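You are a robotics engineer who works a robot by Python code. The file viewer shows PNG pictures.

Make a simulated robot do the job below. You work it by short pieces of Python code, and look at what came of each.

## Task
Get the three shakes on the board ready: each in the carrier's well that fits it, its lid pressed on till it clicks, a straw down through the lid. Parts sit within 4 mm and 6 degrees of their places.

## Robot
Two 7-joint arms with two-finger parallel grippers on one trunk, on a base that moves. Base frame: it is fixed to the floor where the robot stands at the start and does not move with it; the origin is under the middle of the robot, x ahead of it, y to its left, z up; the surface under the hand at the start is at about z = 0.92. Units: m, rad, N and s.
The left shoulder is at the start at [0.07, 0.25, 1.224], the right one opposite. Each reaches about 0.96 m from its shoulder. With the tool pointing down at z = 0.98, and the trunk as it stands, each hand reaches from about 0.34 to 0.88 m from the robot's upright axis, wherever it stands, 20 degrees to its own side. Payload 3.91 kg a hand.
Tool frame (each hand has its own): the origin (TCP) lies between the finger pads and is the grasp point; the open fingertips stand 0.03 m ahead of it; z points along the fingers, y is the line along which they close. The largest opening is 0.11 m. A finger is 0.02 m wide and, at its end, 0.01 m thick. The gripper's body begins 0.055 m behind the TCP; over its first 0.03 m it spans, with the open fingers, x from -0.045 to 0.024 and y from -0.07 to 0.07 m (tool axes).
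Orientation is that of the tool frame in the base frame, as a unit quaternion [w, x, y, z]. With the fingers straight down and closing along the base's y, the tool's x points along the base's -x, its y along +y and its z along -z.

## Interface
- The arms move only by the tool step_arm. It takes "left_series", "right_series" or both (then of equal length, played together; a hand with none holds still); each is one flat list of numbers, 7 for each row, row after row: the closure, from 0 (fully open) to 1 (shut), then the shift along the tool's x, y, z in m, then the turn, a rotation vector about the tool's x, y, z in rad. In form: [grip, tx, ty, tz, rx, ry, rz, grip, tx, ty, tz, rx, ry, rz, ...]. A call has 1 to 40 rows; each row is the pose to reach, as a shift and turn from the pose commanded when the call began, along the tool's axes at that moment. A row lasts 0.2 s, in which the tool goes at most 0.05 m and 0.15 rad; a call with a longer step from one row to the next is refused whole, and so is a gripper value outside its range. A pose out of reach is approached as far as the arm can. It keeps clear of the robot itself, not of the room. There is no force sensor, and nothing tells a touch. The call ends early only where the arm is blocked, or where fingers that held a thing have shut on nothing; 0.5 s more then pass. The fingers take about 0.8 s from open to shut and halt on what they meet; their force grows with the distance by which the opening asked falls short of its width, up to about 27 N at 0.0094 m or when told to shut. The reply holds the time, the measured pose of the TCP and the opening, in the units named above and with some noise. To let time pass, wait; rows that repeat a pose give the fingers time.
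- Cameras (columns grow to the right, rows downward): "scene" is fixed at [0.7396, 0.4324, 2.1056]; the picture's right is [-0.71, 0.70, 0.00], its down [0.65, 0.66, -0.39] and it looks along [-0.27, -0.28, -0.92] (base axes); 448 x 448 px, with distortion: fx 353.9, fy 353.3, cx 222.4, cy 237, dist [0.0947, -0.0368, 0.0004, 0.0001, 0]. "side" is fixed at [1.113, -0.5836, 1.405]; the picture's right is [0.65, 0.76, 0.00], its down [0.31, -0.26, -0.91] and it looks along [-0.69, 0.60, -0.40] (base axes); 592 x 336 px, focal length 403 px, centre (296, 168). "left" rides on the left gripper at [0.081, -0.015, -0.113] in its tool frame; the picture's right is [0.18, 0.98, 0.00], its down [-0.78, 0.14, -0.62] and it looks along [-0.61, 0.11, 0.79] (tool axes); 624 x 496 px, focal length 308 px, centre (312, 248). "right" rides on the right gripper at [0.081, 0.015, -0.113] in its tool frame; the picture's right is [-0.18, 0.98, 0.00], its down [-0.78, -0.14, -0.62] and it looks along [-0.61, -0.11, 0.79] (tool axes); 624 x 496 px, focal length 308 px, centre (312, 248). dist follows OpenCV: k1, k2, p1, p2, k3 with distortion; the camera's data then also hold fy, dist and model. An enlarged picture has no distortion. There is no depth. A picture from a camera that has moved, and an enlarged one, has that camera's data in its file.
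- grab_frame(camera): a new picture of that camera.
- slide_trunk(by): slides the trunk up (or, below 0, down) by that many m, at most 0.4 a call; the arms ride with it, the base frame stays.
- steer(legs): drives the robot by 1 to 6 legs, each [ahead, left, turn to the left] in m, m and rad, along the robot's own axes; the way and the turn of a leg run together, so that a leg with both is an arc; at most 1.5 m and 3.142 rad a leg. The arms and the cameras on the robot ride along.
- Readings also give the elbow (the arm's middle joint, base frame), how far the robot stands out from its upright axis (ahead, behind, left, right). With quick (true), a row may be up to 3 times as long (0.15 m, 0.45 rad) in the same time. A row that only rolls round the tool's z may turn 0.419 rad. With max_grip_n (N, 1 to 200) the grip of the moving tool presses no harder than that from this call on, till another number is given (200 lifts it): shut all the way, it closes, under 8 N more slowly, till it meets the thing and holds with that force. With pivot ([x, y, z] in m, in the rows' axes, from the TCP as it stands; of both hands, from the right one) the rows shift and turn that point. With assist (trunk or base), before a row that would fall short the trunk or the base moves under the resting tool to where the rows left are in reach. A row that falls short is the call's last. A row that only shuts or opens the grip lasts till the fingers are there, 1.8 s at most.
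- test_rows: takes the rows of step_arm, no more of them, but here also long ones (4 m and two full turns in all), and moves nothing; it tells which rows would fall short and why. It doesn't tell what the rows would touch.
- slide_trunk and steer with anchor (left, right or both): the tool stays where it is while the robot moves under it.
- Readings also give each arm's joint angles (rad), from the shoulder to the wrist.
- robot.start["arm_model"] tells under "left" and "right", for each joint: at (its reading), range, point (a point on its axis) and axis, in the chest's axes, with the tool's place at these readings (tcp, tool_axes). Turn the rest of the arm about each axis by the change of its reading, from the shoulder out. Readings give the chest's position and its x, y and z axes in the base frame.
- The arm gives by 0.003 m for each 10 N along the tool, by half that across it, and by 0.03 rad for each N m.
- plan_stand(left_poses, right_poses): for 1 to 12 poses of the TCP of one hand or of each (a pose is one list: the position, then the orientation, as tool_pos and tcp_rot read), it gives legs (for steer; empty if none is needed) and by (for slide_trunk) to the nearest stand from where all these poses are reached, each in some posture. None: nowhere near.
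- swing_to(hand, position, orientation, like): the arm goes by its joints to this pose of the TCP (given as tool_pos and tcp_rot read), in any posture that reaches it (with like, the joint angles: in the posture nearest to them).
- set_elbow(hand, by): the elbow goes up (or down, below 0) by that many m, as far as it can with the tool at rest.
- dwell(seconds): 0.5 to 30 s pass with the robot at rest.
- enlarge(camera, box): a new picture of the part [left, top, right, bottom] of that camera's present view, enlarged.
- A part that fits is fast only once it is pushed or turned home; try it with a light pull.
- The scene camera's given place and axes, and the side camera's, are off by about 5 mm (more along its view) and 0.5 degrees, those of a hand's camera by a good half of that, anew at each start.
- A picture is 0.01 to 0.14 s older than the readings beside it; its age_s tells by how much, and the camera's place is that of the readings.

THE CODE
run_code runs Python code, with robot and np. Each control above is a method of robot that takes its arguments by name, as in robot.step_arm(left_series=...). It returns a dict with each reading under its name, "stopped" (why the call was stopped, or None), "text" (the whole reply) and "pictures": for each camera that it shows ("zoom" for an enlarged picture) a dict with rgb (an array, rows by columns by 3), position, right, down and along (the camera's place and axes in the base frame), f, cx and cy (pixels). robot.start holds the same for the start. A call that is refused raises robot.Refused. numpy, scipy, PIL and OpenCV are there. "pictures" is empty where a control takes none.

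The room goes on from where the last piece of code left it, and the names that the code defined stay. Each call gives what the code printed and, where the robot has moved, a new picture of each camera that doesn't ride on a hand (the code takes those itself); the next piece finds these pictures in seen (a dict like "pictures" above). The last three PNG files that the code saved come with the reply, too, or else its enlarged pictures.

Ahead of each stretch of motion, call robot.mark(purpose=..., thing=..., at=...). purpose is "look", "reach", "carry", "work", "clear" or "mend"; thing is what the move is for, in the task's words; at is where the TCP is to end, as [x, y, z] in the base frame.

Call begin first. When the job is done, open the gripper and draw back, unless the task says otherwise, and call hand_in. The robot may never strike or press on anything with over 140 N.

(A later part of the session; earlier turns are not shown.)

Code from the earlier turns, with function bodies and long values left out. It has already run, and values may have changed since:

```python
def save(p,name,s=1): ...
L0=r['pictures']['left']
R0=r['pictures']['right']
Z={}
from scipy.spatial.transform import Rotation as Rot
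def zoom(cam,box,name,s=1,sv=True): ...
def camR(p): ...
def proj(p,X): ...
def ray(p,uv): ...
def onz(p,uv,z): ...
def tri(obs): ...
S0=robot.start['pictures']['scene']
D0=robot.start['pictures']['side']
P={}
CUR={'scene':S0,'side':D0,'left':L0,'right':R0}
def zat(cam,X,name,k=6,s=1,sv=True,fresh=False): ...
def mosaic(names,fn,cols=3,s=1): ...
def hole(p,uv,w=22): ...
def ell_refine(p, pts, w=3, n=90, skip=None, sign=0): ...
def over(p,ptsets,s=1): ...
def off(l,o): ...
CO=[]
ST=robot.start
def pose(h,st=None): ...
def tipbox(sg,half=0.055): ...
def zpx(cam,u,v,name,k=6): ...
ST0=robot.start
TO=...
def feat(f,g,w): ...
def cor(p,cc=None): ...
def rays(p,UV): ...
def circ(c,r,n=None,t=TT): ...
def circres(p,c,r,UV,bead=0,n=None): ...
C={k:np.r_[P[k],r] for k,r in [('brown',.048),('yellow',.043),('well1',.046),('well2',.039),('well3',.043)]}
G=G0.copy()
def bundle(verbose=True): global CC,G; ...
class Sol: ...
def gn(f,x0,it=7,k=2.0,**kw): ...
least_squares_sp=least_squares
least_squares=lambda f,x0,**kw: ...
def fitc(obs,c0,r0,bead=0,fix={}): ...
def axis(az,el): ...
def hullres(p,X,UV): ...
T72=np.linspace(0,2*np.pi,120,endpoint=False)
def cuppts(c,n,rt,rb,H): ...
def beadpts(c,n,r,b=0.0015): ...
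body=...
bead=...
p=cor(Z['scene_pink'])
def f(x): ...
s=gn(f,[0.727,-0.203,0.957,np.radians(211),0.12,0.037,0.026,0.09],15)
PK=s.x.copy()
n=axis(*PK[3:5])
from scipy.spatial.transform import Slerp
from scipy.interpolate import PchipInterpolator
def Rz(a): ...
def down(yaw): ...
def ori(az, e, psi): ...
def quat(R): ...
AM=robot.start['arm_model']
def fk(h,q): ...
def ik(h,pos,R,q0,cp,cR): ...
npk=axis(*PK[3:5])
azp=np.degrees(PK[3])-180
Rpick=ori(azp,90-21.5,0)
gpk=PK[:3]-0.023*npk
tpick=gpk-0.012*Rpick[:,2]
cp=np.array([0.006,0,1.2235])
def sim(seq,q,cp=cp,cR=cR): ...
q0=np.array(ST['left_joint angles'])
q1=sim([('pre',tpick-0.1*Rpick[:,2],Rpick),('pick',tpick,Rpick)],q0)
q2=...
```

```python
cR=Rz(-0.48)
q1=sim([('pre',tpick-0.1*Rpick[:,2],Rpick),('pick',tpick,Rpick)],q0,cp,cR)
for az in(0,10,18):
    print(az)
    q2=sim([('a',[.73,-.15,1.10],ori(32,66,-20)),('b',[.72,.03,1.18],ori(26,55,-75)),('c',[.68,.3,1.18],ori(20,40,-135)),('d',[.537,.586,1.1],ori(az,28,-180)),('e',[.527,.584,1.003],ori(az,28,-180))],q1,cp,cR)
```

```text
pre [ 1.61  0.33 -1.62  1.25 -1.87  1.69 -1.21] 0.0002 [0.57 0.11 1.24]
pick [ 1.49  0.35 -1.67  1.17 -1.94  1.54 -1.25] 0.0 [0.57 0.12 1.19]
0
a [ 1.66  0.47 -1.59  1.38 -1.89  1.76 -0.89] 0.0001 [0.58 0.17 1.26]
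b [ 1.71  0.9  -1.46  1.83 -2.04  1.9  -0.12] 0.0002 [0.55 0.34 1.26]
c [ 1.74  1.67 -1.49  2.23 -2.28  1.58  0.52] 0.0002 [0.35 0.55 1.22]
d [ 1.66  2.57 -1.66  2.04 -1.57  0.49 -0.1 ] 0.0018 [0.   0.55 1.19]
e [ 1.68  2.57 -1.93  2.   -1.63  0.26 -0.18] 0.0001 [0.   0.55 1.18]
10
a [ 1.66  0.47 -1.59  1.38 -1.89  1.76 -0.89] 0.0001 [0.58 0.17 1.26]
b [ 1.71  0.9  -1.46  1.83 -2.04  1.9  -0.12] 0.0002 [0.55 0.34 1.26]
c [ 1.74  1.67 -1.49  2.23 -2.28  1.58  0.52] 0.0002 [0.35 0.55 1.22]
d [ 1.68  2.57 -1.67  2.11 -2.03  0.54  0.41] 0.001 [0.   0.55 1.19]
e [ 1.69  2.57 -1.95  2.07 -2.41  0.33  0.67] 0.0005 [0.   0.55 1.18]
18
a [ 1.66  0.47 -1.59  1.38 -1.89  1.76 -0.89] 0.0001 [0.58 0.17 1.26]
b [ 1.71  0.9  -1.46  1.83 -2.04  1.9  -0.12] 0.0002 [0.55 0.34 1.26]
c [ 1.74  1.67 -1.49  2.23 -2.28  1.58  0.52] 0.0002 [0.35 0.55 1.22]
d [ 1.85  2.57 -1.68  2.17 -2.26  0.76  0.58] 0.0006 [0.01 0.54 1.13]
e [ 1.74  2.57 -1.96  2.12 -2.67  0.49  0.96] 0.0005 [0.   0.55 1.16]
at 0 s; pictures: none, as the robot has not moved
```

```python
for bx,by,hd in[(0.03,-0.06,-0.3),(0.04,-0.12,-0.3),(0.04,-0.12,-0.15),(0.035,-0.15,-0.2)]:
    print('==',bx,by,hd,'right tcp',np.array([bx,by,0])+Rz(hd)@ST['right_tool_pos']); cp=np.array([bx,by,1.2235]); cR=Rz(hd)
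    q1=sim([('pick',tpick,Rpick),('b',[.72,.03,1.18],ori(26,55,-75)),('c',[.68,.3,1.18],ori(20,40,-135)),('d',[.527,.584,1.1],ori(15,28,-180)),('e',[.527,.584,1.003],ori(15,28,-180)),('yel',[.632,.231,1.03],down(100)),('w3',[.503,.686,1.04],down(108)),('lidL',[.488,-.018,.97],down(99)),('lidLup',[.488,.05,1.12],down(99)),('s3',[.662,-.326,1.13],down(70)),('w3',[.503,.686,1.27],down(108))],q0,cp,cR)
```

```text
== 0.03 -0.06 -0.3 right tcp [ 0.3904 -0.4075  1.2414]
pick [ 1.48  0.24 -1.65  1.21 -1.98  1.55 -1.28] 0.0002 [0.56 0.12 1.19]
b [ 1.64  0.79 -1.37  1.83 -2.08  1.9  -0.2 ] 0.0002 [0.53 0.33 1.25]
c [ 1.61  1.54 -1.38  2.17 -2.27  1.49  0.46] 0.0002 [0.31 0.53 1.23]
d [ 1.91  2.39 -1.74  2.06 -2.08  0.71  0.36] 0.0002 [0.   0.51 1.13]
e [ 2.04  2.45 -2.    2.   -2.25  0.57  0.35] 0.0001 [-0.    0.49  1.08]
yel [ 1.97  1.34 -2.05  1.93 -1.52  1.47 -0.53] 0.0003 [0.38 0.5  1.26]
w3 [ 1.86  1.96 -1.68  1.36 -1.71  1.7  -1.56] 0.0002 [0.16 0.56 1.18]
lidL [ 1.47  0.84 -1.66  2.24 -1.72  1.49  0.29] 0.0004 [0.52 0.35 1.19]
lidLup [ 1.72  1.04 -1.46  2.3  -1.35  1.7   0.17] 0.0001 [0.47 0.42 1.26]
s3 [ 1.71 -0.01 -1.54  0.97 -1.47  1.67 -0.64] 0.0005 [0.54 0.02 1.28]
w3 [ 0.97  1.9  -0.6   1.15 -1.56  2.01 -1.61] 0.0006 [0.2  0.55 1.3 ]
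== 0.04 -0.12 -0.3 right tcp [ 0.4004 -0.4675  1.2414]
pick [ 1.46  0.4  -1.62  1.41 -2.01  1.58 -1.25] 0.0002 [0.57 0.12 1.18]
b [ 1.62  0.94 -1.34  1.92 -2.08  1.88 -0.25] 0.0002 [0.51 0.32 1.24]
c [ 1.65  1.68 -1.42  2.14 -2.23  1.37  0.33] 0.0002 [0.27 0.49 1.23]
d [ 2.01  2.4  -1.71  1.9  -1.89  0.74  0.07] 0.0002 [0.02 0.45 1.1 ]
e [ 2.1   2.46 -1.94  1.84 -1.98  0.58  0.01] 0.0001 [0.01 0.43 1.07]
yel [ 2.01  1.48 -2.05  1.92 -1.55  1.52 -0.66] 0.0002 [0.34 0.46 1.24]
w3 [ 1.89  1.91 -1.68  1.13 -1.75  1.7  -1.74] 0.0003 [0.19 0.5  1.19]
lidL [ 1.49  1.02 -1.7   2.34 -1.73  1.46  0.21] 0.0004 [0.49 0.35 1.2 ]
lidLup [ 1.76  1.24 -1.49  2.37 -1.33  1.71  0.04] 0.0001 [0.43 0.41 1.25]
s3 [ 1.71  0.17 -1.55  1.23 -1.45  1.66 -0.56] 0.0004 [0.57 0.03 1.28]
w3 [ 0.83  1.85 -0.44  0.9  -1.68  2.01 -1.82] 0.001 [0.23 0.49 1.31]
== 0.04 -0.12 -0.15 right tcp [ 0.4483 -0.4098  1.2414]
pick [ 1.48  0.18 -1.65  1.23 -1.99  1.53 -1.34] 0.0002 [0.54 0.11 1.19]
b [ 1.63  0.72 -1.36  1.8  -2.1   1.84 -0.29] 0.0002 [0.49 0.32 1.25]
c [ 1.54  1.43 -1.32  2.06 -2.26  1.39  0.35] 0.0002 [0.28 0.49 1.23]
d [ 1.76  2.15 -1.74  1.9  -1.98  0.54  0.35] 0.0002 [-0.    0.49  1.18]
e [ 1.92  2.16 -2.06  1.85 -2.19  0.39  0.43] 0.0002 [0.   0.48 1.14]
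yel [ 1.94  1.21 -2.04  1.83 -1.48  1.42 -0.67] 0.0003 [0.34 0.46 1.27]
w3 [ 1.97  1.7  -1.87  1.12 -1.66  1.64 -1.68] 0.0002 [0.17 0.52 1.21]
lidL [ 1.58  0.81 -1.79  2.23 -1.69  1.4   0.16] 0.0004 [0.47 0.35 1.22]
lidLup [ 1.83  1.02 -1.6   2.27 -1.34  1.63 -0.01] 0.0001 [0.41 0.41 1.28]
s3 [ 1.75 -0.06 -1.61  1.03 -1.39  1.63 -0.68] 0.0005 [0.52 0.02 1.3 ]
w3 [ 2.97  1.38 -2.55  0.83 -1.71  2.01 -1.8 ] 0.0213 [0.23 0.5  1.31]
== 0.035 -0.15 -0.2 right tcp [ 0.4283 -0.4598  1.2414]
pick [ 1.47  0.32 -1.63  1.34 -2.01  1.55 -1.33] 0.0002 [0.55 0.11 1.18]
b [ 1.62  0.86 -1.34  1.85 -2.09  1.83 -0.33] 0.0002 [0.48 0.31 1.24]
c [ 1.58  1.56 -1.37  2.05 -2.22  1.32  0.29] 0.0002 [0.25 0.47 1.23]
d [ 1.88  2.21 -1.76  1.81 -1.84  0.6   0.12] 0.0002 [0.01 0.45 1.15]
e [ 1.97  2.23 -2.02  1.75 -1.94  0.41  0.12] 0.0001 [0.01 0.44 1.13]
yel [ 1.98  1.34 -2.07  1.82 -1.5   1.46 -0.74] 0.0002 [0.33 0.44 1.26]
w3 [ 2.    1.71 -1.86  0.97 -1.7   1.65 -1.8 ] 0.0003 [0.2  0.48 1.2 ]
lidL [ 1.61  0.96 -1.83  2.28 -1.7   1.39  0.11] 0.0004 [0.45 0.34 1.23]
lidLup [ 1.87  1.17 -1.64  2.3  -1.34  1.65 -0.08] 0.0001 [0.38 0.4  1.27]
s3 [ 1.76  0.1  -1.62  1.18 -1.38  1.62 -0.64] 0.0004 [0.54 0.02 1.3 ]
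w3 [ 2.97  1.38 -2.5   0.66 -1.83  2.01 -1.94] 0.0076 [0.26 0.46 1.31]
at 0 s; pictures: none, as the robot has not moved
```

```python
def upd(r):
    global ST
    ST=r; t,R=pose('left',r)
    print('stopped:',r['stopped'],'| t',r['clock'],'pos',t,'z-axis',R[:,2],'w',r['left_gripper_width'],'q',r['left_joint angles'],'chest',r['chest position'])
    return r
def mark(purpose,thing,at): robot.mark(purpose=purpose,thing=thing,at=[float(a) for a in at])
mark('reach','small shake',tpick)
r=upd(robot.steer(legs=[[0.028,-0.066,-0.38]])); print(r['text'])
```

```text
stopped: None | t 2.0 pos [ 0.6761 -0.0352  1.3042] z-axis [ 0.0004  0.002  -1.    ] w 0.1099 q [1.929, 0.752, -1.382, 1.492, -1.323, 2.012, -2.32] chest [0.0196, -0.0739, 1.2231]
clock: 2.0
left_tool_pos: [0.6761, -0.0352, 1.3042]
left_tcp_rot: [0.0, 0.189, 0.982, 0.001]
left_gripper_width: 0.1099
left_joint angles: [1.929, 0.752, -1.382, 1.492, -1.323, 2.012, -2.32]
left_elbow: [0.5326, 0.2684, 1.3357]
right_tool_pos: [0.3461, -0.448, 1.2413]
right_tcp_rot: [-0.001, 0.189, 0.982, 0.0]
right_gripper_width: 0.1099
right_joint angles: [1.709, 0.86, -1.11, 2.07, -1.194, 2.011, -1.827]
right_elbow: [0.1296, -0.6969, 1.2709]
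trunk travel left (down, up): [-0.658, 0.282]
robot x, y, heading: [0.0109, -0.0713, -0.378]
stands out: [0.659, 0.29, 0.587, 0.622]
chest position: [0.0196, -0.0739, 1.2231]
chest axes: [[0.9284, -0.3715, -0.0041], [0.3715, 0.9284, 0.0007], [0.0036, -0.0021, 1.0]]
at 2 s; pictures: scene, side
```

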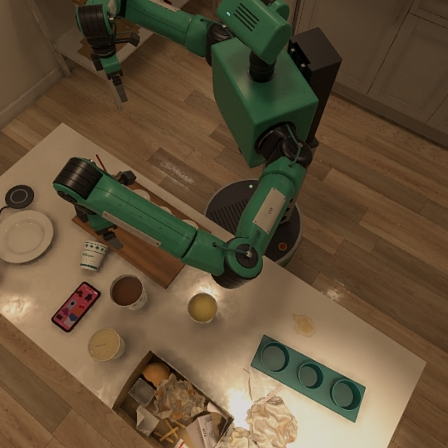

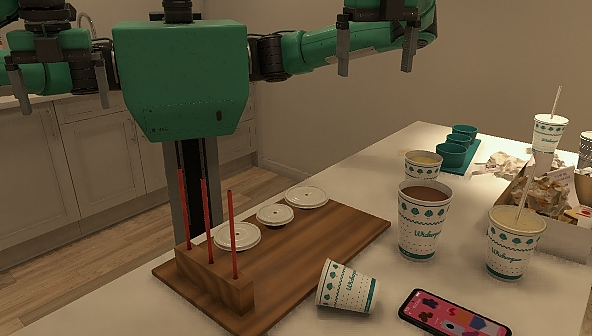

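```python
def tips(h='left',st=None):
    st=st or ST; t,R=pose(h,st); w=st[h+'_gripper_width']
    return np.array([t+R@feat((k,sg,sx),G,w) for k in('corner','fscrew') for sg in(-1,1) for sx in(-1,1)])
t,R=pose('left'); ims=[]
p=zat('side',t,'t1',4,1,False); ims.append(over(p,[proj(cor(p),tips())],1.5))
p=zat('scene',t,'t2',4,1,False); ims.append(over(p,[proj(cor(p),tips())],1.5))
p=zat('left',C['brown'][:3],'t3',3,1,False); ims.append(over(p,[proj(cor(p),circ(C['brown'][:3],C['brown'][3])[::6])],1.5))
p=zat('left',gpk,'t4',3,1,False); ims.append(over(p,[proj(cor(p),cuppts(PK[:3],npk,*PK[5:8])[::2])],1.5))
mosaic(ims,'m1.png',2)
print(R.T@(p['position']-t), pose('left',ST0)[1].T@(L0['position']-pose('left',ST0)[0]))
GRIP=0.0
def plan(wps,v=0.045,w=0.135,start=None,ramp=2.0,g0=None):
    # wps: (pos,R,grip[,speed factor]); smooth path, eased in and out
    t0,R0_=start if start is not None else pose('left'); g0=GRIP if g0 is None else g0
    ps=np.array([t0]+[np.array(a[0],float) for a in wps]); Rs=Rot.from_matrix([R0_]+[a[1] for a in wps]); gs=[g0]+[a[2] for a in wps]
    sp=np.array([a[3] if len(a)>3 else 1 for a in wps],float)
    seg=np.maximum(np.linalg.norm(np.diff(ps,axis=0),axis=1)/v,(Rs[1:]*Rs[:-1].inv()).magnitude()/w)+1e-3
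    u=np.r_[0,np.cumsum(seg)]; F=PchipInterpolator(u,ps); S=Slerp(u,Rs)
    uu=np.linspace(0,u[-1],800); pp=F(uu); rr=S(uu)
    k=sp[np.clip(np.searchsorted(u,uu[1:])-1,0,len(sp)-1)]
    ds=np.maximum(np.linalg.norm(np.diff(pp,axis=0),axis=1)/v,(rr[1:]*rr[:-1].inv()).magnitude()/w)+1e-9
    vel=np.r_[0,k]; vel[-1]=0; a=1/ramp
    for i in range(1,800): vel[i]=min(vel[i],np.sqrt(vel[i-1]**2+2*a*ds[i-1]))
    for i in range(798,-1,-1): vel[i]=min(vel[i],np.sqrt(vel[i+1]**2+2*a*ds[i]))
    T=np.r_[0,np.cumsum(ds/((vel[1:]+vel[:-1])/2))]; n=int(np.ceil(T[-1]))
    ui=np.clip(np.interp(np.arange(1,n+1)/n*T[-1],T,uu),0,u[-1])
    rows=np.c_[np.interp(ui,u,gs),(F(ui)-t0)@R0_,(Rs[0].inv()*S(ui)).as_rotvec()]
    return rows
def flat(rows): return [float(x) for x in np.asarray(rows).ravel()]
def test(rows): 
    r=robot.test_rows(left_series=flat(rows)); print(len(rows),'rows:',r['text'])
def run(rows,**kw):
    global GRIP
    r=upd(robot.step_arm(left_series=flat(rows),**kw)); GRIP=float(np.asarray(rows).reshape(-1,7)[-1,0]); return r
def gw(w): return 1-w/0.11
pre=tpick-0.075*Rpick[:,2]
rows=plan([(tpick-0.14*Rpick[:,2]+[0,0.015,0],Rpick,gw(.1)),(pre,Rpick,gw(.1))]); test(rows)
```

```text
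[ 0.0813 -0.0146 -0.1132] [ 0.0818 -0.0131 -0.1137]
11 rows: every row is in reach
at 2 s; pictures: scene, side, m1.png
```

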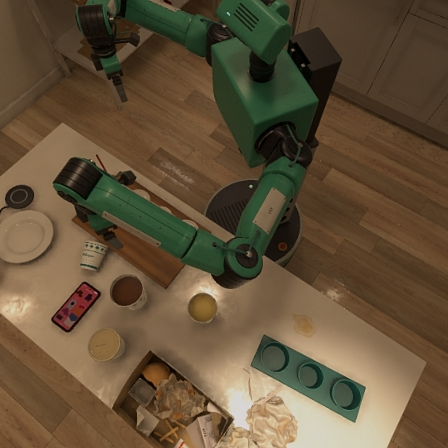

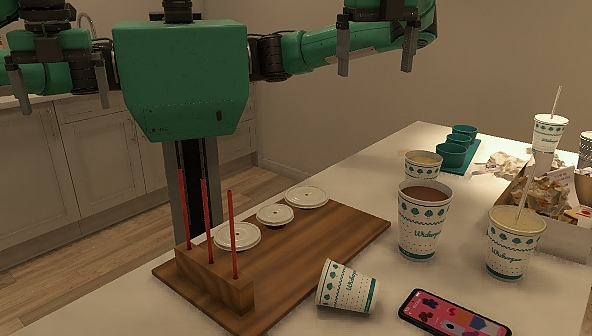

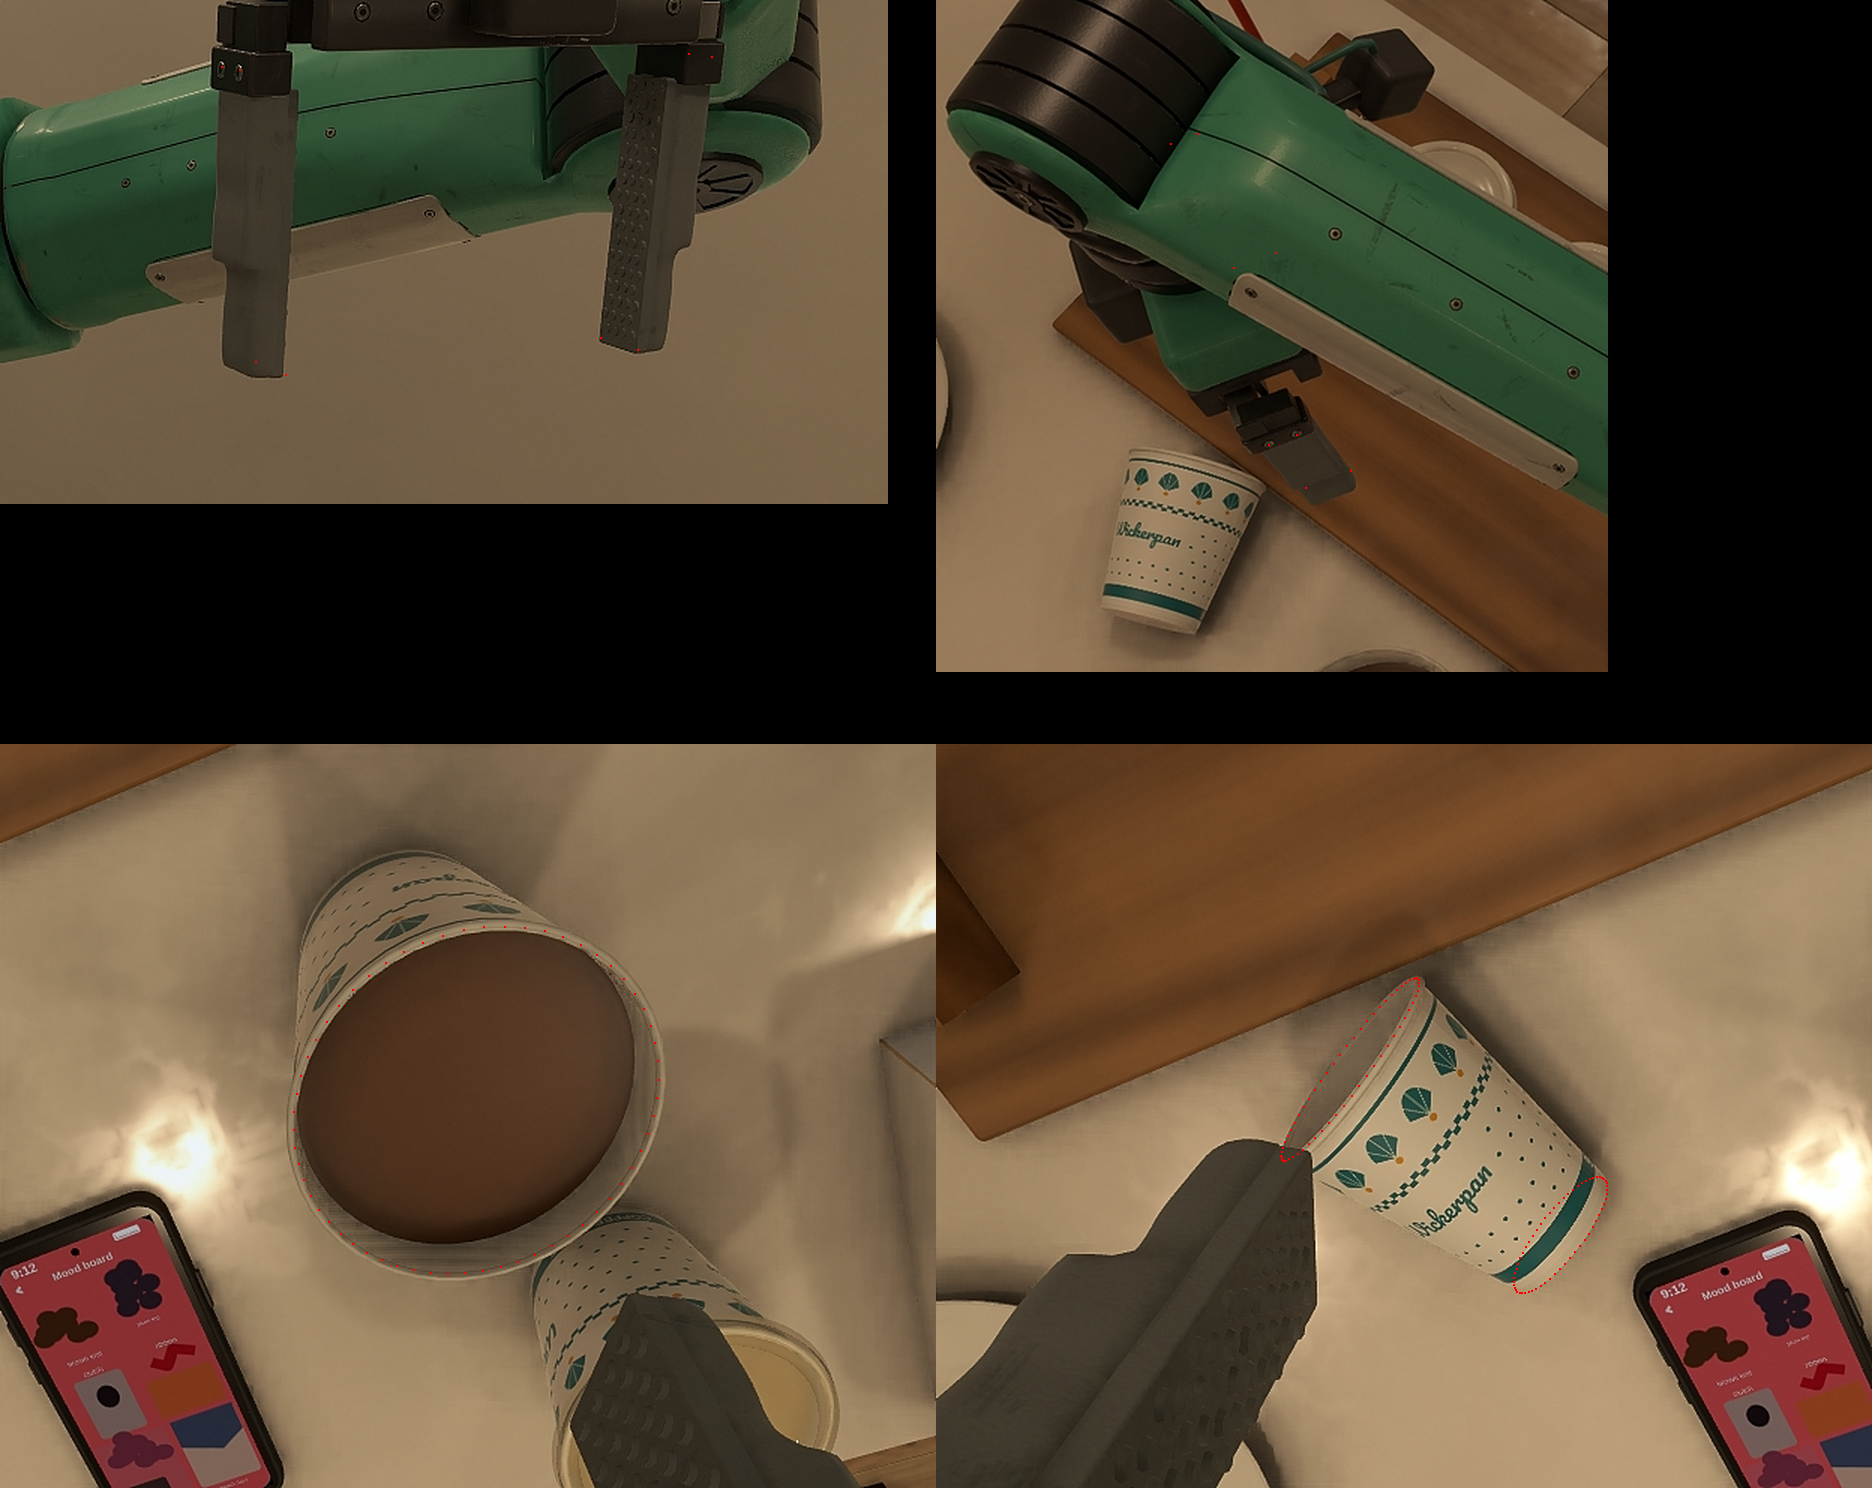

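```python
L1=robot.grab_frame(camera='left')['pictures']['left']; R1=robot.grab_frame(camera='right')['pictures']['right']; ST1=ST
for L,Rr,st in[(L0,R0,ST0),(L1,R1,ST1)]:
    print('rel cam',camR(L)@(Rr['position']-L['position']),Rot.from_matrix(camR(L)@camR(Rr).T).as_rotvec(),np.linalg.norm(Rr['position']-L['position']))
    print(' dist tcp',np.linalg.norm(pose('left',st)[0]-pose('right',st)[0]))
    for h,p in(('left',L),('right',Rr)):
        t,R=pose(h,st); print('  ',h,R.T@(p['position']-t),(camR(p)@R).ravel())
```

```text
rel cam [-0.4423 -0.2211 -0.096 ] [ 0.0016 -0.2202  0.2843] 0.5037062139779496
 dist tcp 0.5304203898795747
   left [ 0.0818 -0.0131 -0.1137] [ 0.1768  0.9843  0.0011 -0.7739  0.1396 -0.6178 -0.6082  0.1084  0.7864]
   right [ 0.0785  0.0137 -0.1151] [-0.1789  0.9839 -0.0011 -0.7746 -0.1415 -0.6165 -0.6067 -0.1095  0.7874]
rel cam [-0.441  -0.2231 -0.0966] [ 0.0018 -0.2224  0.2826] 0.5035551806902595
 dist tcp 0.5322219931569909
   left [ 0.0813 -0.0146 -0.1132] [ 0.1797  0.9837  0.0011 -0.7756  0.1424 -0.6149 -0.6051  0.1097  0.7886]
   right [ 0.0805  0.0149 -0.1145] [-0.1779  0.984   0.0003 -0.776  -0.1402 -0.615  -0.6051 -0.1096  0.7885]
at 2 s; pictures: none, as the robot has not moved
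```

```python
def mount(h):
    s=1 if h=='left' else -1; a=0.1783; b=np.sqrt(1-a*a); cz=0.7877; cx=np.sqrt(1-cz*cz)
    right=np.array([s*a,b,0]); along=np.array([-cx*b,s*cx*a,cz]); return np.array([0.0808,-s*0.01463,-0.1133]),np.array([right,np.cross(along,right),along])
def campose(h,p):
    m,M=mount(h); R=camR(p).T@M; return p['position']-R@m,R
pose_read=pose
def pose(h,st=None):
    st=st or ST
    return st['pose_'+h] if 'pose_'+h in st else pose_read(h,st)
for L,Rr,st in[(L0,R0,ST0),(L1,R1,ST1)]:
    st['pose_left']=campose('left',L); st['pose_right']=campose('right',Rr)
LOG=[]
def upd(r):
    global ST
    ST=r; p=robot.grab_frame(camera='left')['pictures']['left']; p['cam']='left'; CUR['left']=p; r['pose_left']=campose('left',p); t,R=r['pose_left']; LOG.append(r)
    print('stopped:',r['stopped'],'| t',r['clock'],'pos',t,'read',r['left_tool_pos'],'z-axis',R[:,2],'w',r['left_gripper_width'],'q',r['left_joint angles'],'chestz',r['chest position'][2])
    return r
p=Z['t3']; e=ell_refine(p,off([(286,1115),(320,1005),(400,942),(510,920),(620,965),(666,1070),(640,1175),(560,1255),(450,1281),(335,1238)],[0,744])/1.5,2.5); CO.append(('brown',p,e))
for f_,pn,uv in [(('corner',1,1),'t1',(599.5,339.5)),(('corner',1,-1),'t1',(638,353)),(('corner',-1,-1),'t1',(283.5,376.5)),(('fscrew',-1,1),'t1',(220.5,69.5)),(('fscrew',-1,-1),'t1',(238.5,73)),(('fscrew',1,-1),'t2',(1269.5-936,444)),(('fscrew',1,1),'t2',(1297-936,434))]:
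    TO.append(('left',ST1,f_,Z[pn],np.array(uv)/1.5,1.0))
bundle()
s=gn(f,PK,15); PK=s.x.copy(); print(PK,s.fun.std())
```

```text
scene [ 3.6959 -0.4546  3.7013  1.3162  6.7244 -4.5111] [1.0218 0.83   0.8362 0.8002 1.0242 0.6418]
side [-2.4377  1.1733 -2.783   1.0264  1.3746  3.6076] [0.5239 0.7667 0.5935 0.8996 0.662  0.6336]
left [-0.222   1.1925  0.9344 -3.1408  0.153   1.1901] [0.1271 0.334  0.444  1.407  0.8559 0.516 ]
right [ 0.8715  2.4695  7.4333 -3.6253 -0.2734  1.182 ] [0.1091 0.3285 0.4353 1.4222 0.6936 0.4959]
G [ 0.023  -0.0637  0.0252  0.0459  0.0097  0.0007  0.0301  0.0055  0.0167 -0.0489]
lidL [ 0.4889 -0.0184  0.9607] [0.4156 0.2867 0.5478]
lidM [ 0.5247 -0.2352  0.9608] [0.417  0.269  0.5485]
lidS [ 0.5068 -0.1267  0.9607] [0.4103 0.2677 0.5457]
straw1b [ 0.5452 -0.3461  0.9874] [0.4115 0.2782 0.544 ]
straw1top [ 0.5454 -0.3459  1.1424] [0.3095 0.2588 0.4655]
straw2b [ 0.6043 -0.3364  0.9874] [0.4131 0.2776 0.5451]
straw2top [ 0.6045 -0.3363  1.1424] [0.3532 0.2717 0.4811]
straw3b [ 0.6635 -0.3267  0.9874] [0.412  0.2826 0.5503]
straw3top [ 0.6636 -0.3265  1.1424] [0.3428 0.2751 0.4849]
brown [0.7586 0.0377 1.0594 0.0486] [0.321  0.2861 0.4817 0.1177]
well1 [0.5716 0.4795 0.9787 0.0438] [0.4776 0.4831 0.6214 0.1296]
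well2 [0.5361 0.5858 0.9786 0.0369] [0.5351 0.5996 0.66   0.1373]
well3 [0.5019 0.686  0.9783 0.0402] [0.6161 0.7307 0.7025 0.1519]
yellow [0.6312 0.2313 1.0352 0.0429] [0.3667 0.285  0.5126 0.1299]
  res ('lidL', 'right') [-0.314  -2.0027]
  res ('right', ('corner', 1, -1), 'right') [0.0724 2.7485]
  res ('right', ('fscrew', 1, -1), 'scene') [-2.6696  0.7951]
  res ('right', ('fscrew', 1, 1), 'scene') [-2.7643  0.0249]
  res ('right', ('bscrew', 2), 'scene') [-1.6966 -0.0964]
  res ('right', ('bscrew', 3), 'scene') [-1.8752  0.3907]
  res ('left', ('fscrew', 1, 1), 'scene') [ 1.7896 -0.3758]
[ 0.7322 -0.201   0.9567  3.7018  0.1105  0.038   0.0264  0.0915] 1.5139039998905448
at 2 s; pictures: none, as the robot has not moved
```

```python
npk=axis(*PK[3:5]); azp=np.degrees(PK[3])-180
Rpick=ori(azp,90-21.5,0); gpk=PK[:3]-0.023*npk; tpick=gpk-0.012*Rpick[:,2]
pre=tpick-0.075*Rpick[:,2]
mark('reach','small shake',tpick)
run(plan([(tpick-0.14*Rpick[:,2]+[0,0.015,0],Rpick,gw(.1)),(pre,Rpick,gw(.1))])); print(pre,Rpick[:,2])
p=CUR['left']; over(p,[proj(cor(p),cuppts(PK[:3],npk,*PK[5:8])[::2])],1.6).save('left.png')
zat('side',pre,'a',2,1.6)
```

```text
stopped: None | t 5.3 pos [ 0.7241 -0.2056  1.036 ] read [0.7243, -0.2069, 1.0363] z-axis [ 0.3109  0.1946 -0.9303] w 0.0998 q [1.77, 0.358, -1.904, 1.396, -1.693, 1.485, -1.164] chestz 1.2238
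[ 0.7246 -0.2058  1.0351] [ 0.3105  0.1948 -0.9304]
at 5 s; pictures: scene, side, left.png, a.png
```

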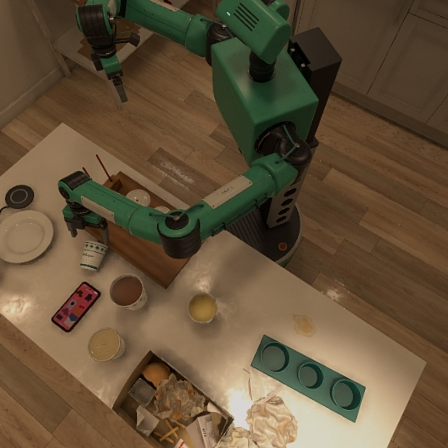

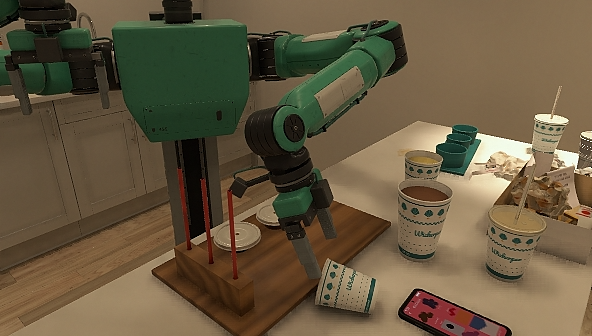

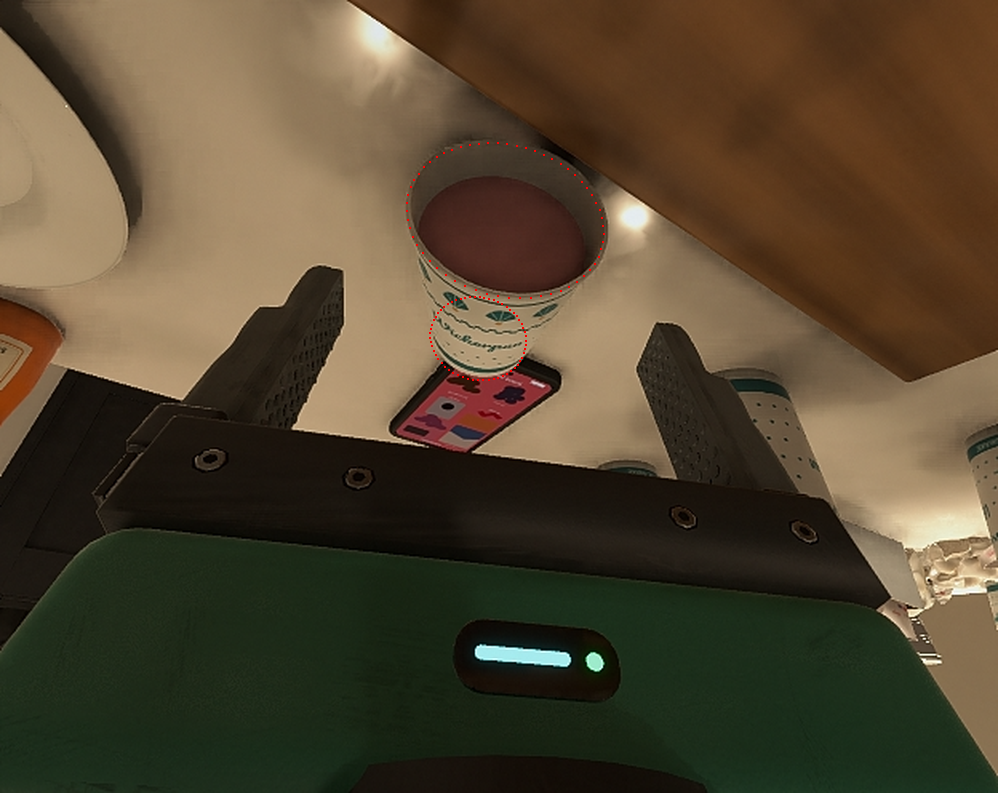

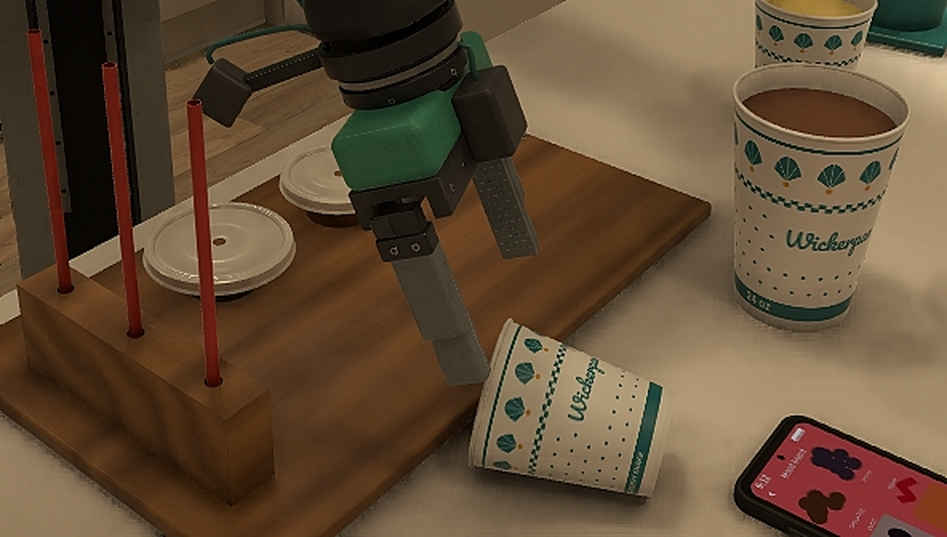

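```python
def shut(rows,g=1.0):
    last=rows[-1].copy(); last[0]=g; return np.vstack([rows,last])
rows=plan([(tpick,Rpick,gw(.092),0.5)])
run(shut(rows)); print(tpick)
p=CUR['left']; over(p,[proj(cor(p),cuppts(PK[:3],npk,*PK[5:8])[::2])],1.6).save('left.png')
zat('side',tpick,'a',3,1.6)
```

```text
stopped: None | t 7.6 pos [ 0.7493 -0.192   0.965 ] read [0.7482, -0.1908, 0.9659] z-axis [ 0.3089  0.1967 -0.9305] w 0.0717 q [1.667, 0.36, -1.946, 1.321, -1.761, 1.389, -1.194] chestz 1.2238
[ 0.7479 -0.1912  0.9653]
at 8 s; pictures: scene, side, left.png, a.png
```

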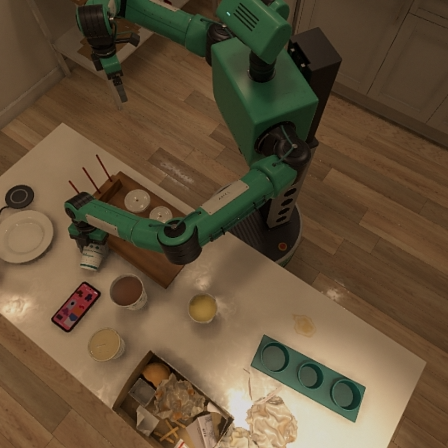

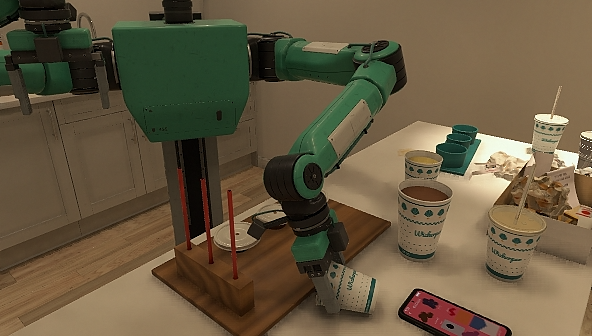

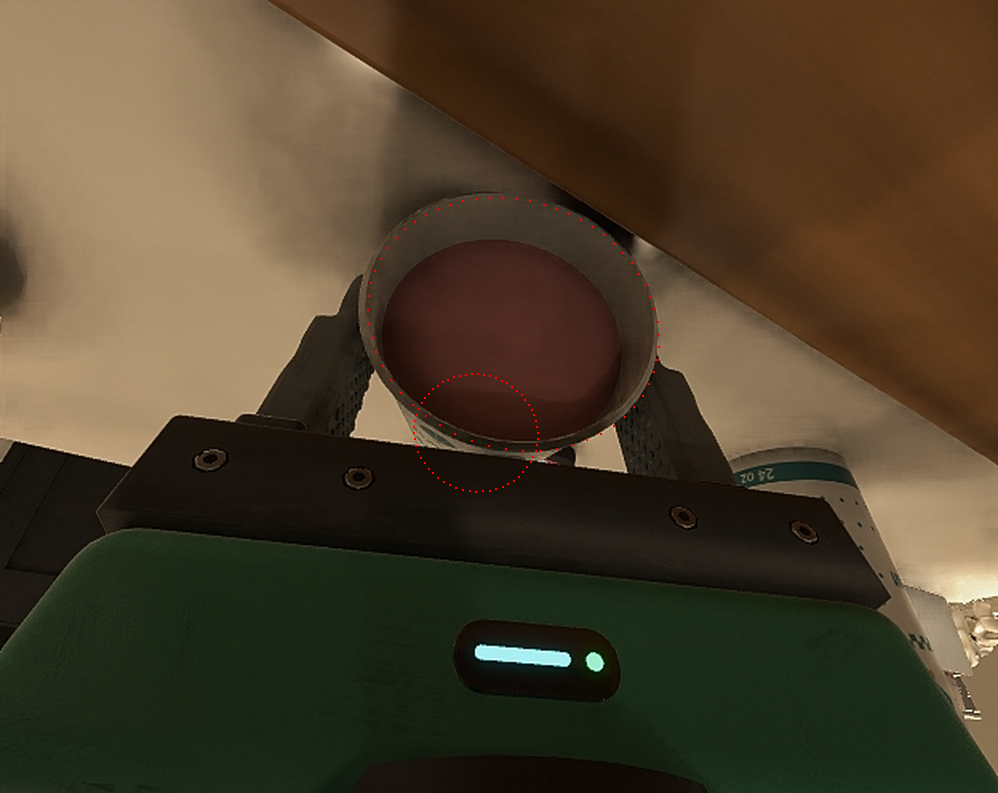

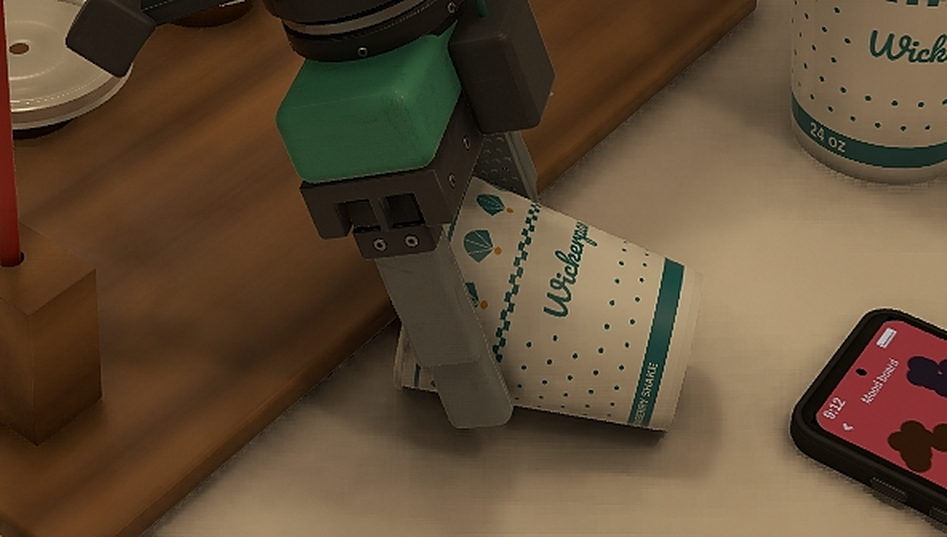

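```python
W2=C['well2'][:3]; Lgrip=CUR['left']
mark('carry','small shake',[W2[0]-0.01,W2[1],1.005])
tl=tpick+[-0.005,0.012,0.11]
run(plan([(tl,Rpick,1.0,0.5)],ramp=4))
p=CUR['left']; save(p,'left.png',1.6)
zat('side',tl,'a',3,1.6)
```

```text
stopped: None | t 9.4 pos [ 0.7419 -0.1768  1.0761] read [0.7415, -0.1765, 1.0756] z-axis [ 0.3089  0.1959 -0.9307] w 0.0717 q [1.833, 0.417, -1.897, 1.403, -1.656, 1.518, -1.237] chestz 1.2217
at 9 s; pictures: scene, side, left.png, a.png
```

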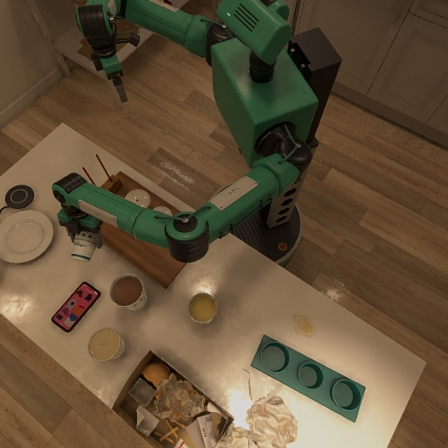

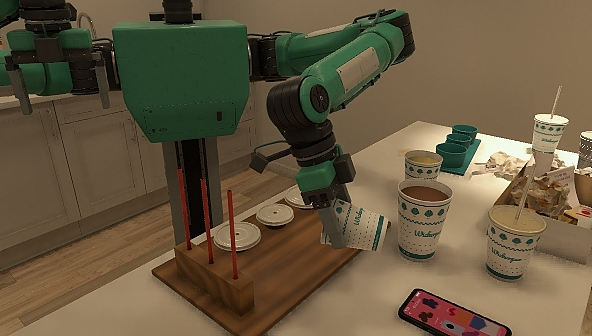

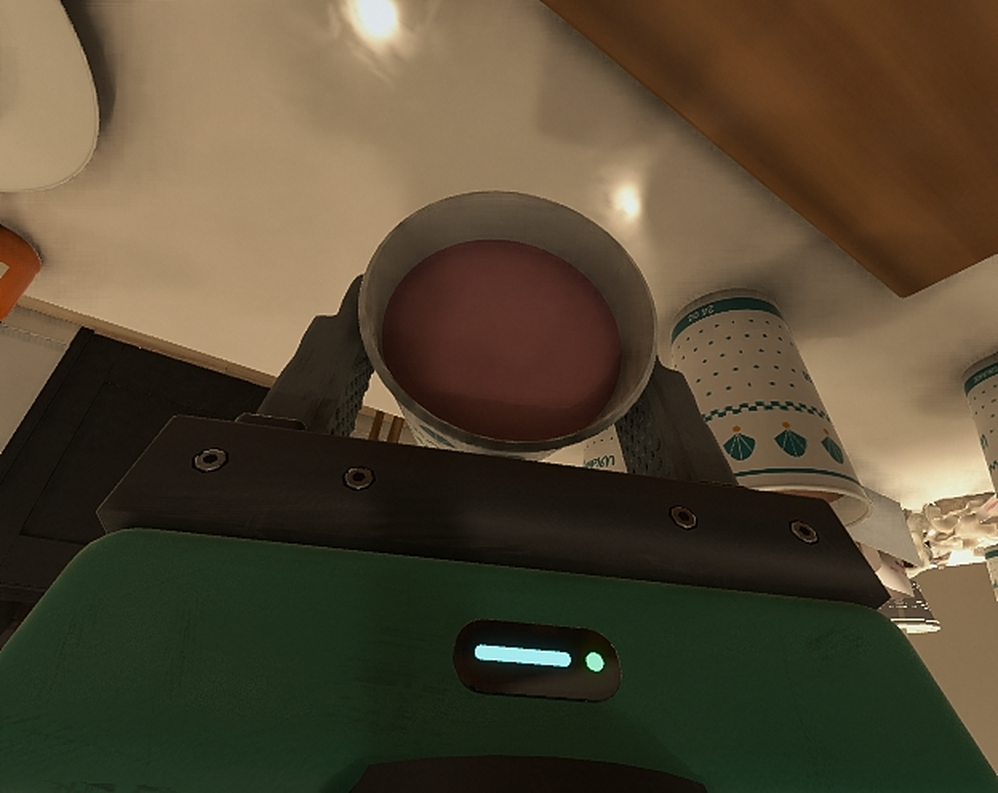

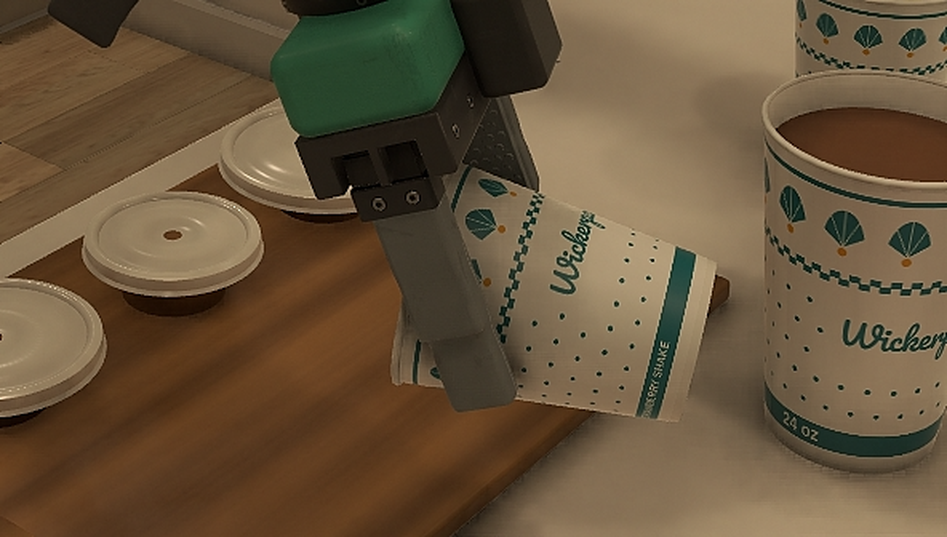

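```python
tg,Rg=LOG[1]['pose_left']
cin=Rg.T@(PK[:3]-tg); nin=Rg.T@npk; cin[1]=0; nin[1]=0; nin/=np.linalg.norm(nin); print(cin,nin)
a=np.degrees(np.arcsin(-nin[2])); Rpl=ori(18,a,-180)
Hp=0.0915; ZF=0.930
tpre=np.array([W2[0],W2[1],0.9786+0.018+Hp])-Rpl@cin
def poses_of(rows,start=None):
    t0,R0_=start or pose('left'); return [(t0+R0_@r[1:4],R0_@Rot.from_rotvec(r[4:]).as_matrix()) for r in rows]
rows=plan([([.715,-.11,1.165],ori(30,62,-40),1),([.68,.06,1.19],ori(26,50,-95),1),([.64,.32,1.17],ori(21,36,-150),1),(tpre+[0.012,-0.04,0.03],Rpl,1),(tpre,Rpl,1,0.6)],ramp=3)
for r_,(t,R) in zip(rows,poses_of(rows)):
    cam=t+R@[0.09,-0.016,-0.125]; b=cuppts(t+R@cin,R@nin,.038,.0264,Hp)
    print(t,'mouth z %.2f lowest %.3f cam-straw %.3f rot %.2f'%((R@nin)[2],b[:,2].min(),np.linalg.norm(cam-P['straw3top']),np.linalg.norm(r_[4:])))
test(rows)
```

```text
[0.0209 0.     0.0007] [ 0.8845  0.     -0.4666]
[ 0.741  -0.1753  1.0801] mouth z 0.11 lowest 1.034 cam-straw 0.074 rot 0.02
[ 0.7383 -0.1706  1.0918] mouth z 0.10 lowest 1.045 cam-straw 0.078 rot 0.09
[ 0.7337 -0.1615  1.1107] mouth z 0.09 lowest 1.064 cam-straw 0.088 rot 0.20
[ 0.7283 -0.1488  1.1314] mouth z 0.08 lowest 1.085 cam-straw 0.105 rot 0.34
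[ 0.723  -0.1344  1.1486] mouth z 0.08 lowest 1.102 cam-straw 0.122 rot 0.47
[ 0.7177 -0.1186  1.1609] mouth z 0.09 lowest 1.115 cam-straw 0.138 rot 0.61
[ 0.7125 -0.1013  1.168 ] mouth z 0.11 lowest 1.122 cam-straw 0.155 rot 0.74
[ 0.7074 -0.0814  1.1737] mouth z 0.14 lowest 1.128 cam-straw 0.174 rot 0.87
[ 0.7023 -0.059   1.1788] mouth z 0.18 lowest 1.131 cam-straw 0.197 rot 1.01
[ 0.6973 -0.0344  1.1831] mouth z 0.22 lowest 1.133 cam-straw 0.222 rot 1.14
[ 0.6923 -0.0079  1.1865] mouth z 0.27 lowest 1.133 cam-straw 0.250 rot 1.28
[0.6872 0.02   1.1888] mouth z 0.33 lowest 1.132 cam-straw 0.279 rot 1.41
[0.682  0.0492 1.1899] mouth z 0.39 lowest 1.130 cam-straw 0.310 rot 1.55
[0.6767 0.0798 1.1898] mouth z 0.46 lowest 1.126 cam-straw 0.345 rot 1.68
[0.6718 0.1139 1.1886] mouth z 0.54 lowest 1.121 cam-straw 0.386 rot 1.80
[0.667  0.1509 1.1865] mouth z 0.62 lowest 1.115 cam-straw 0.429 rot 1.93
[0.6621 0.1897 1.1836] mouth z 0.70 lowest 1.109 cam-straw 0.474 rot 2.06
[0.6565 0.2297 1.18  ] mouth z 0.77 lowest 1.103 cam-straw 0.520 rot 2.19
[0.6501 0.2699 1.1758] mouth z 0.83 lowest 1.098 cam-straw 0.567 rot 2.32
[0.6424 0.3094 1.1713] mouth z 0.88 lowest 1.092 cam-straw 0.613 rot 2.45
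[0.6305 0.351  1.1652] mouth z 0.92 lowest 1.086 cam-straw 0.662 rot 2.56
[0.613  0.3914 1.1563] mouth z 0.95 lowest 1.077 cam-straw 0.709 rot 2.64
[0.593  0.4302 1.1453] mouth z 0.97 lowest 1.067 cam-straw 0.755 rot 2.72
[0.5726 0.4681 1.1323] mouth z 0.99 lowest 1.055 cam-straw 0.801 rot 2.80
[0.5534 0.5058 1.1171] mouth z 1.00 lowest 1.042 cam-straw 0.846 rot 2.88
[0.5399 0.5379 1.1023] mouth z 1.00 lowest 1.029 cam-straw 0.885 rot 2.95
[0.5325 0.5603 1.0885] mouth z 1.00 lowest 1.015 cam-straw 0.907 rot 2.96
[0.5277 0.577  1.0747] mouth z 1.00 lowest 1.001 cam-straw 0.924 rot 2.96
[0.5262 0.5826 1.07  ] mouth z 1.00 lowest 0.997 cam-straw 0.929 rot 2.96
29 rows: every row is in reach
at 9 s; pictures: scene, side
```

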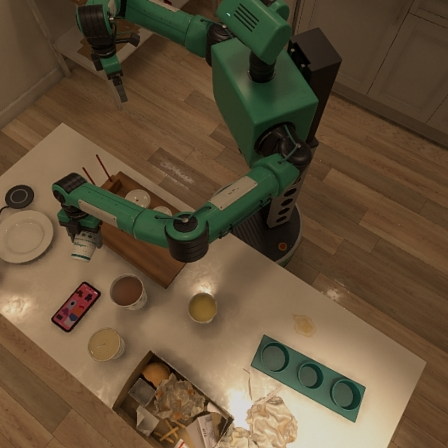

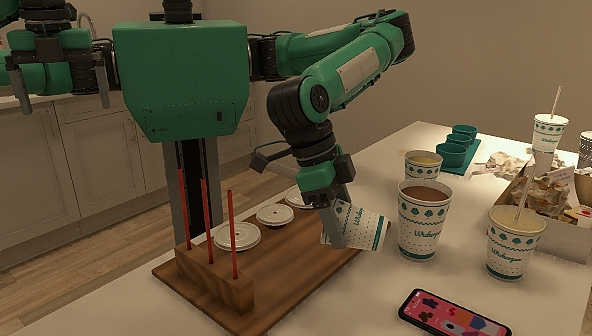

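```python
run(rows); print(tpre,Rpl[:,2],ST['left_elbow'])
t,R=pose('left'); X=cuppts(t+R@cin,R@nin,.038,.0264,Hp)[::3]; Wc=circ(W2,C['well2'][3])[::8]
p=CUR['left']; over(p,[proj(cor(p),X),proj(cor(p),Wc)],1.6).save('left.png')
p=zat('side',t-[0,0,0.04],'a',5,1,False); over(p,[proj(cor(p),X),proj(cor(p),Wc)],2).save('a.png')
p=zat('scene',t-[0,0,0.04],'b',6,1,False); over(p,[proj(cor(p),X),proj(cor(p),Wc)],2).save('b.png')
```

```text
stopped: stopped in row 24 (left hand): the held thing left the tool; the commanded pose is now the measured one | t 14.7 pos [0.5837 0.4496 1.1353] read [0.584, 0.4486, 1.136] z-axis [ 0.8099  0.2701 -0.5207] w 0.0001 q [2.213, 2.278, -1.801, 2.262, -2.347, 1.21, 0.45] chestz 1.2231
[0.5262 0.5826 1.07  ] [ 0.8412  0.2733 -0.4666] [0.1098, 0.4992, 1.0727]
at 15 s; pictures: scene, side, left.png, a.png, b.png
```

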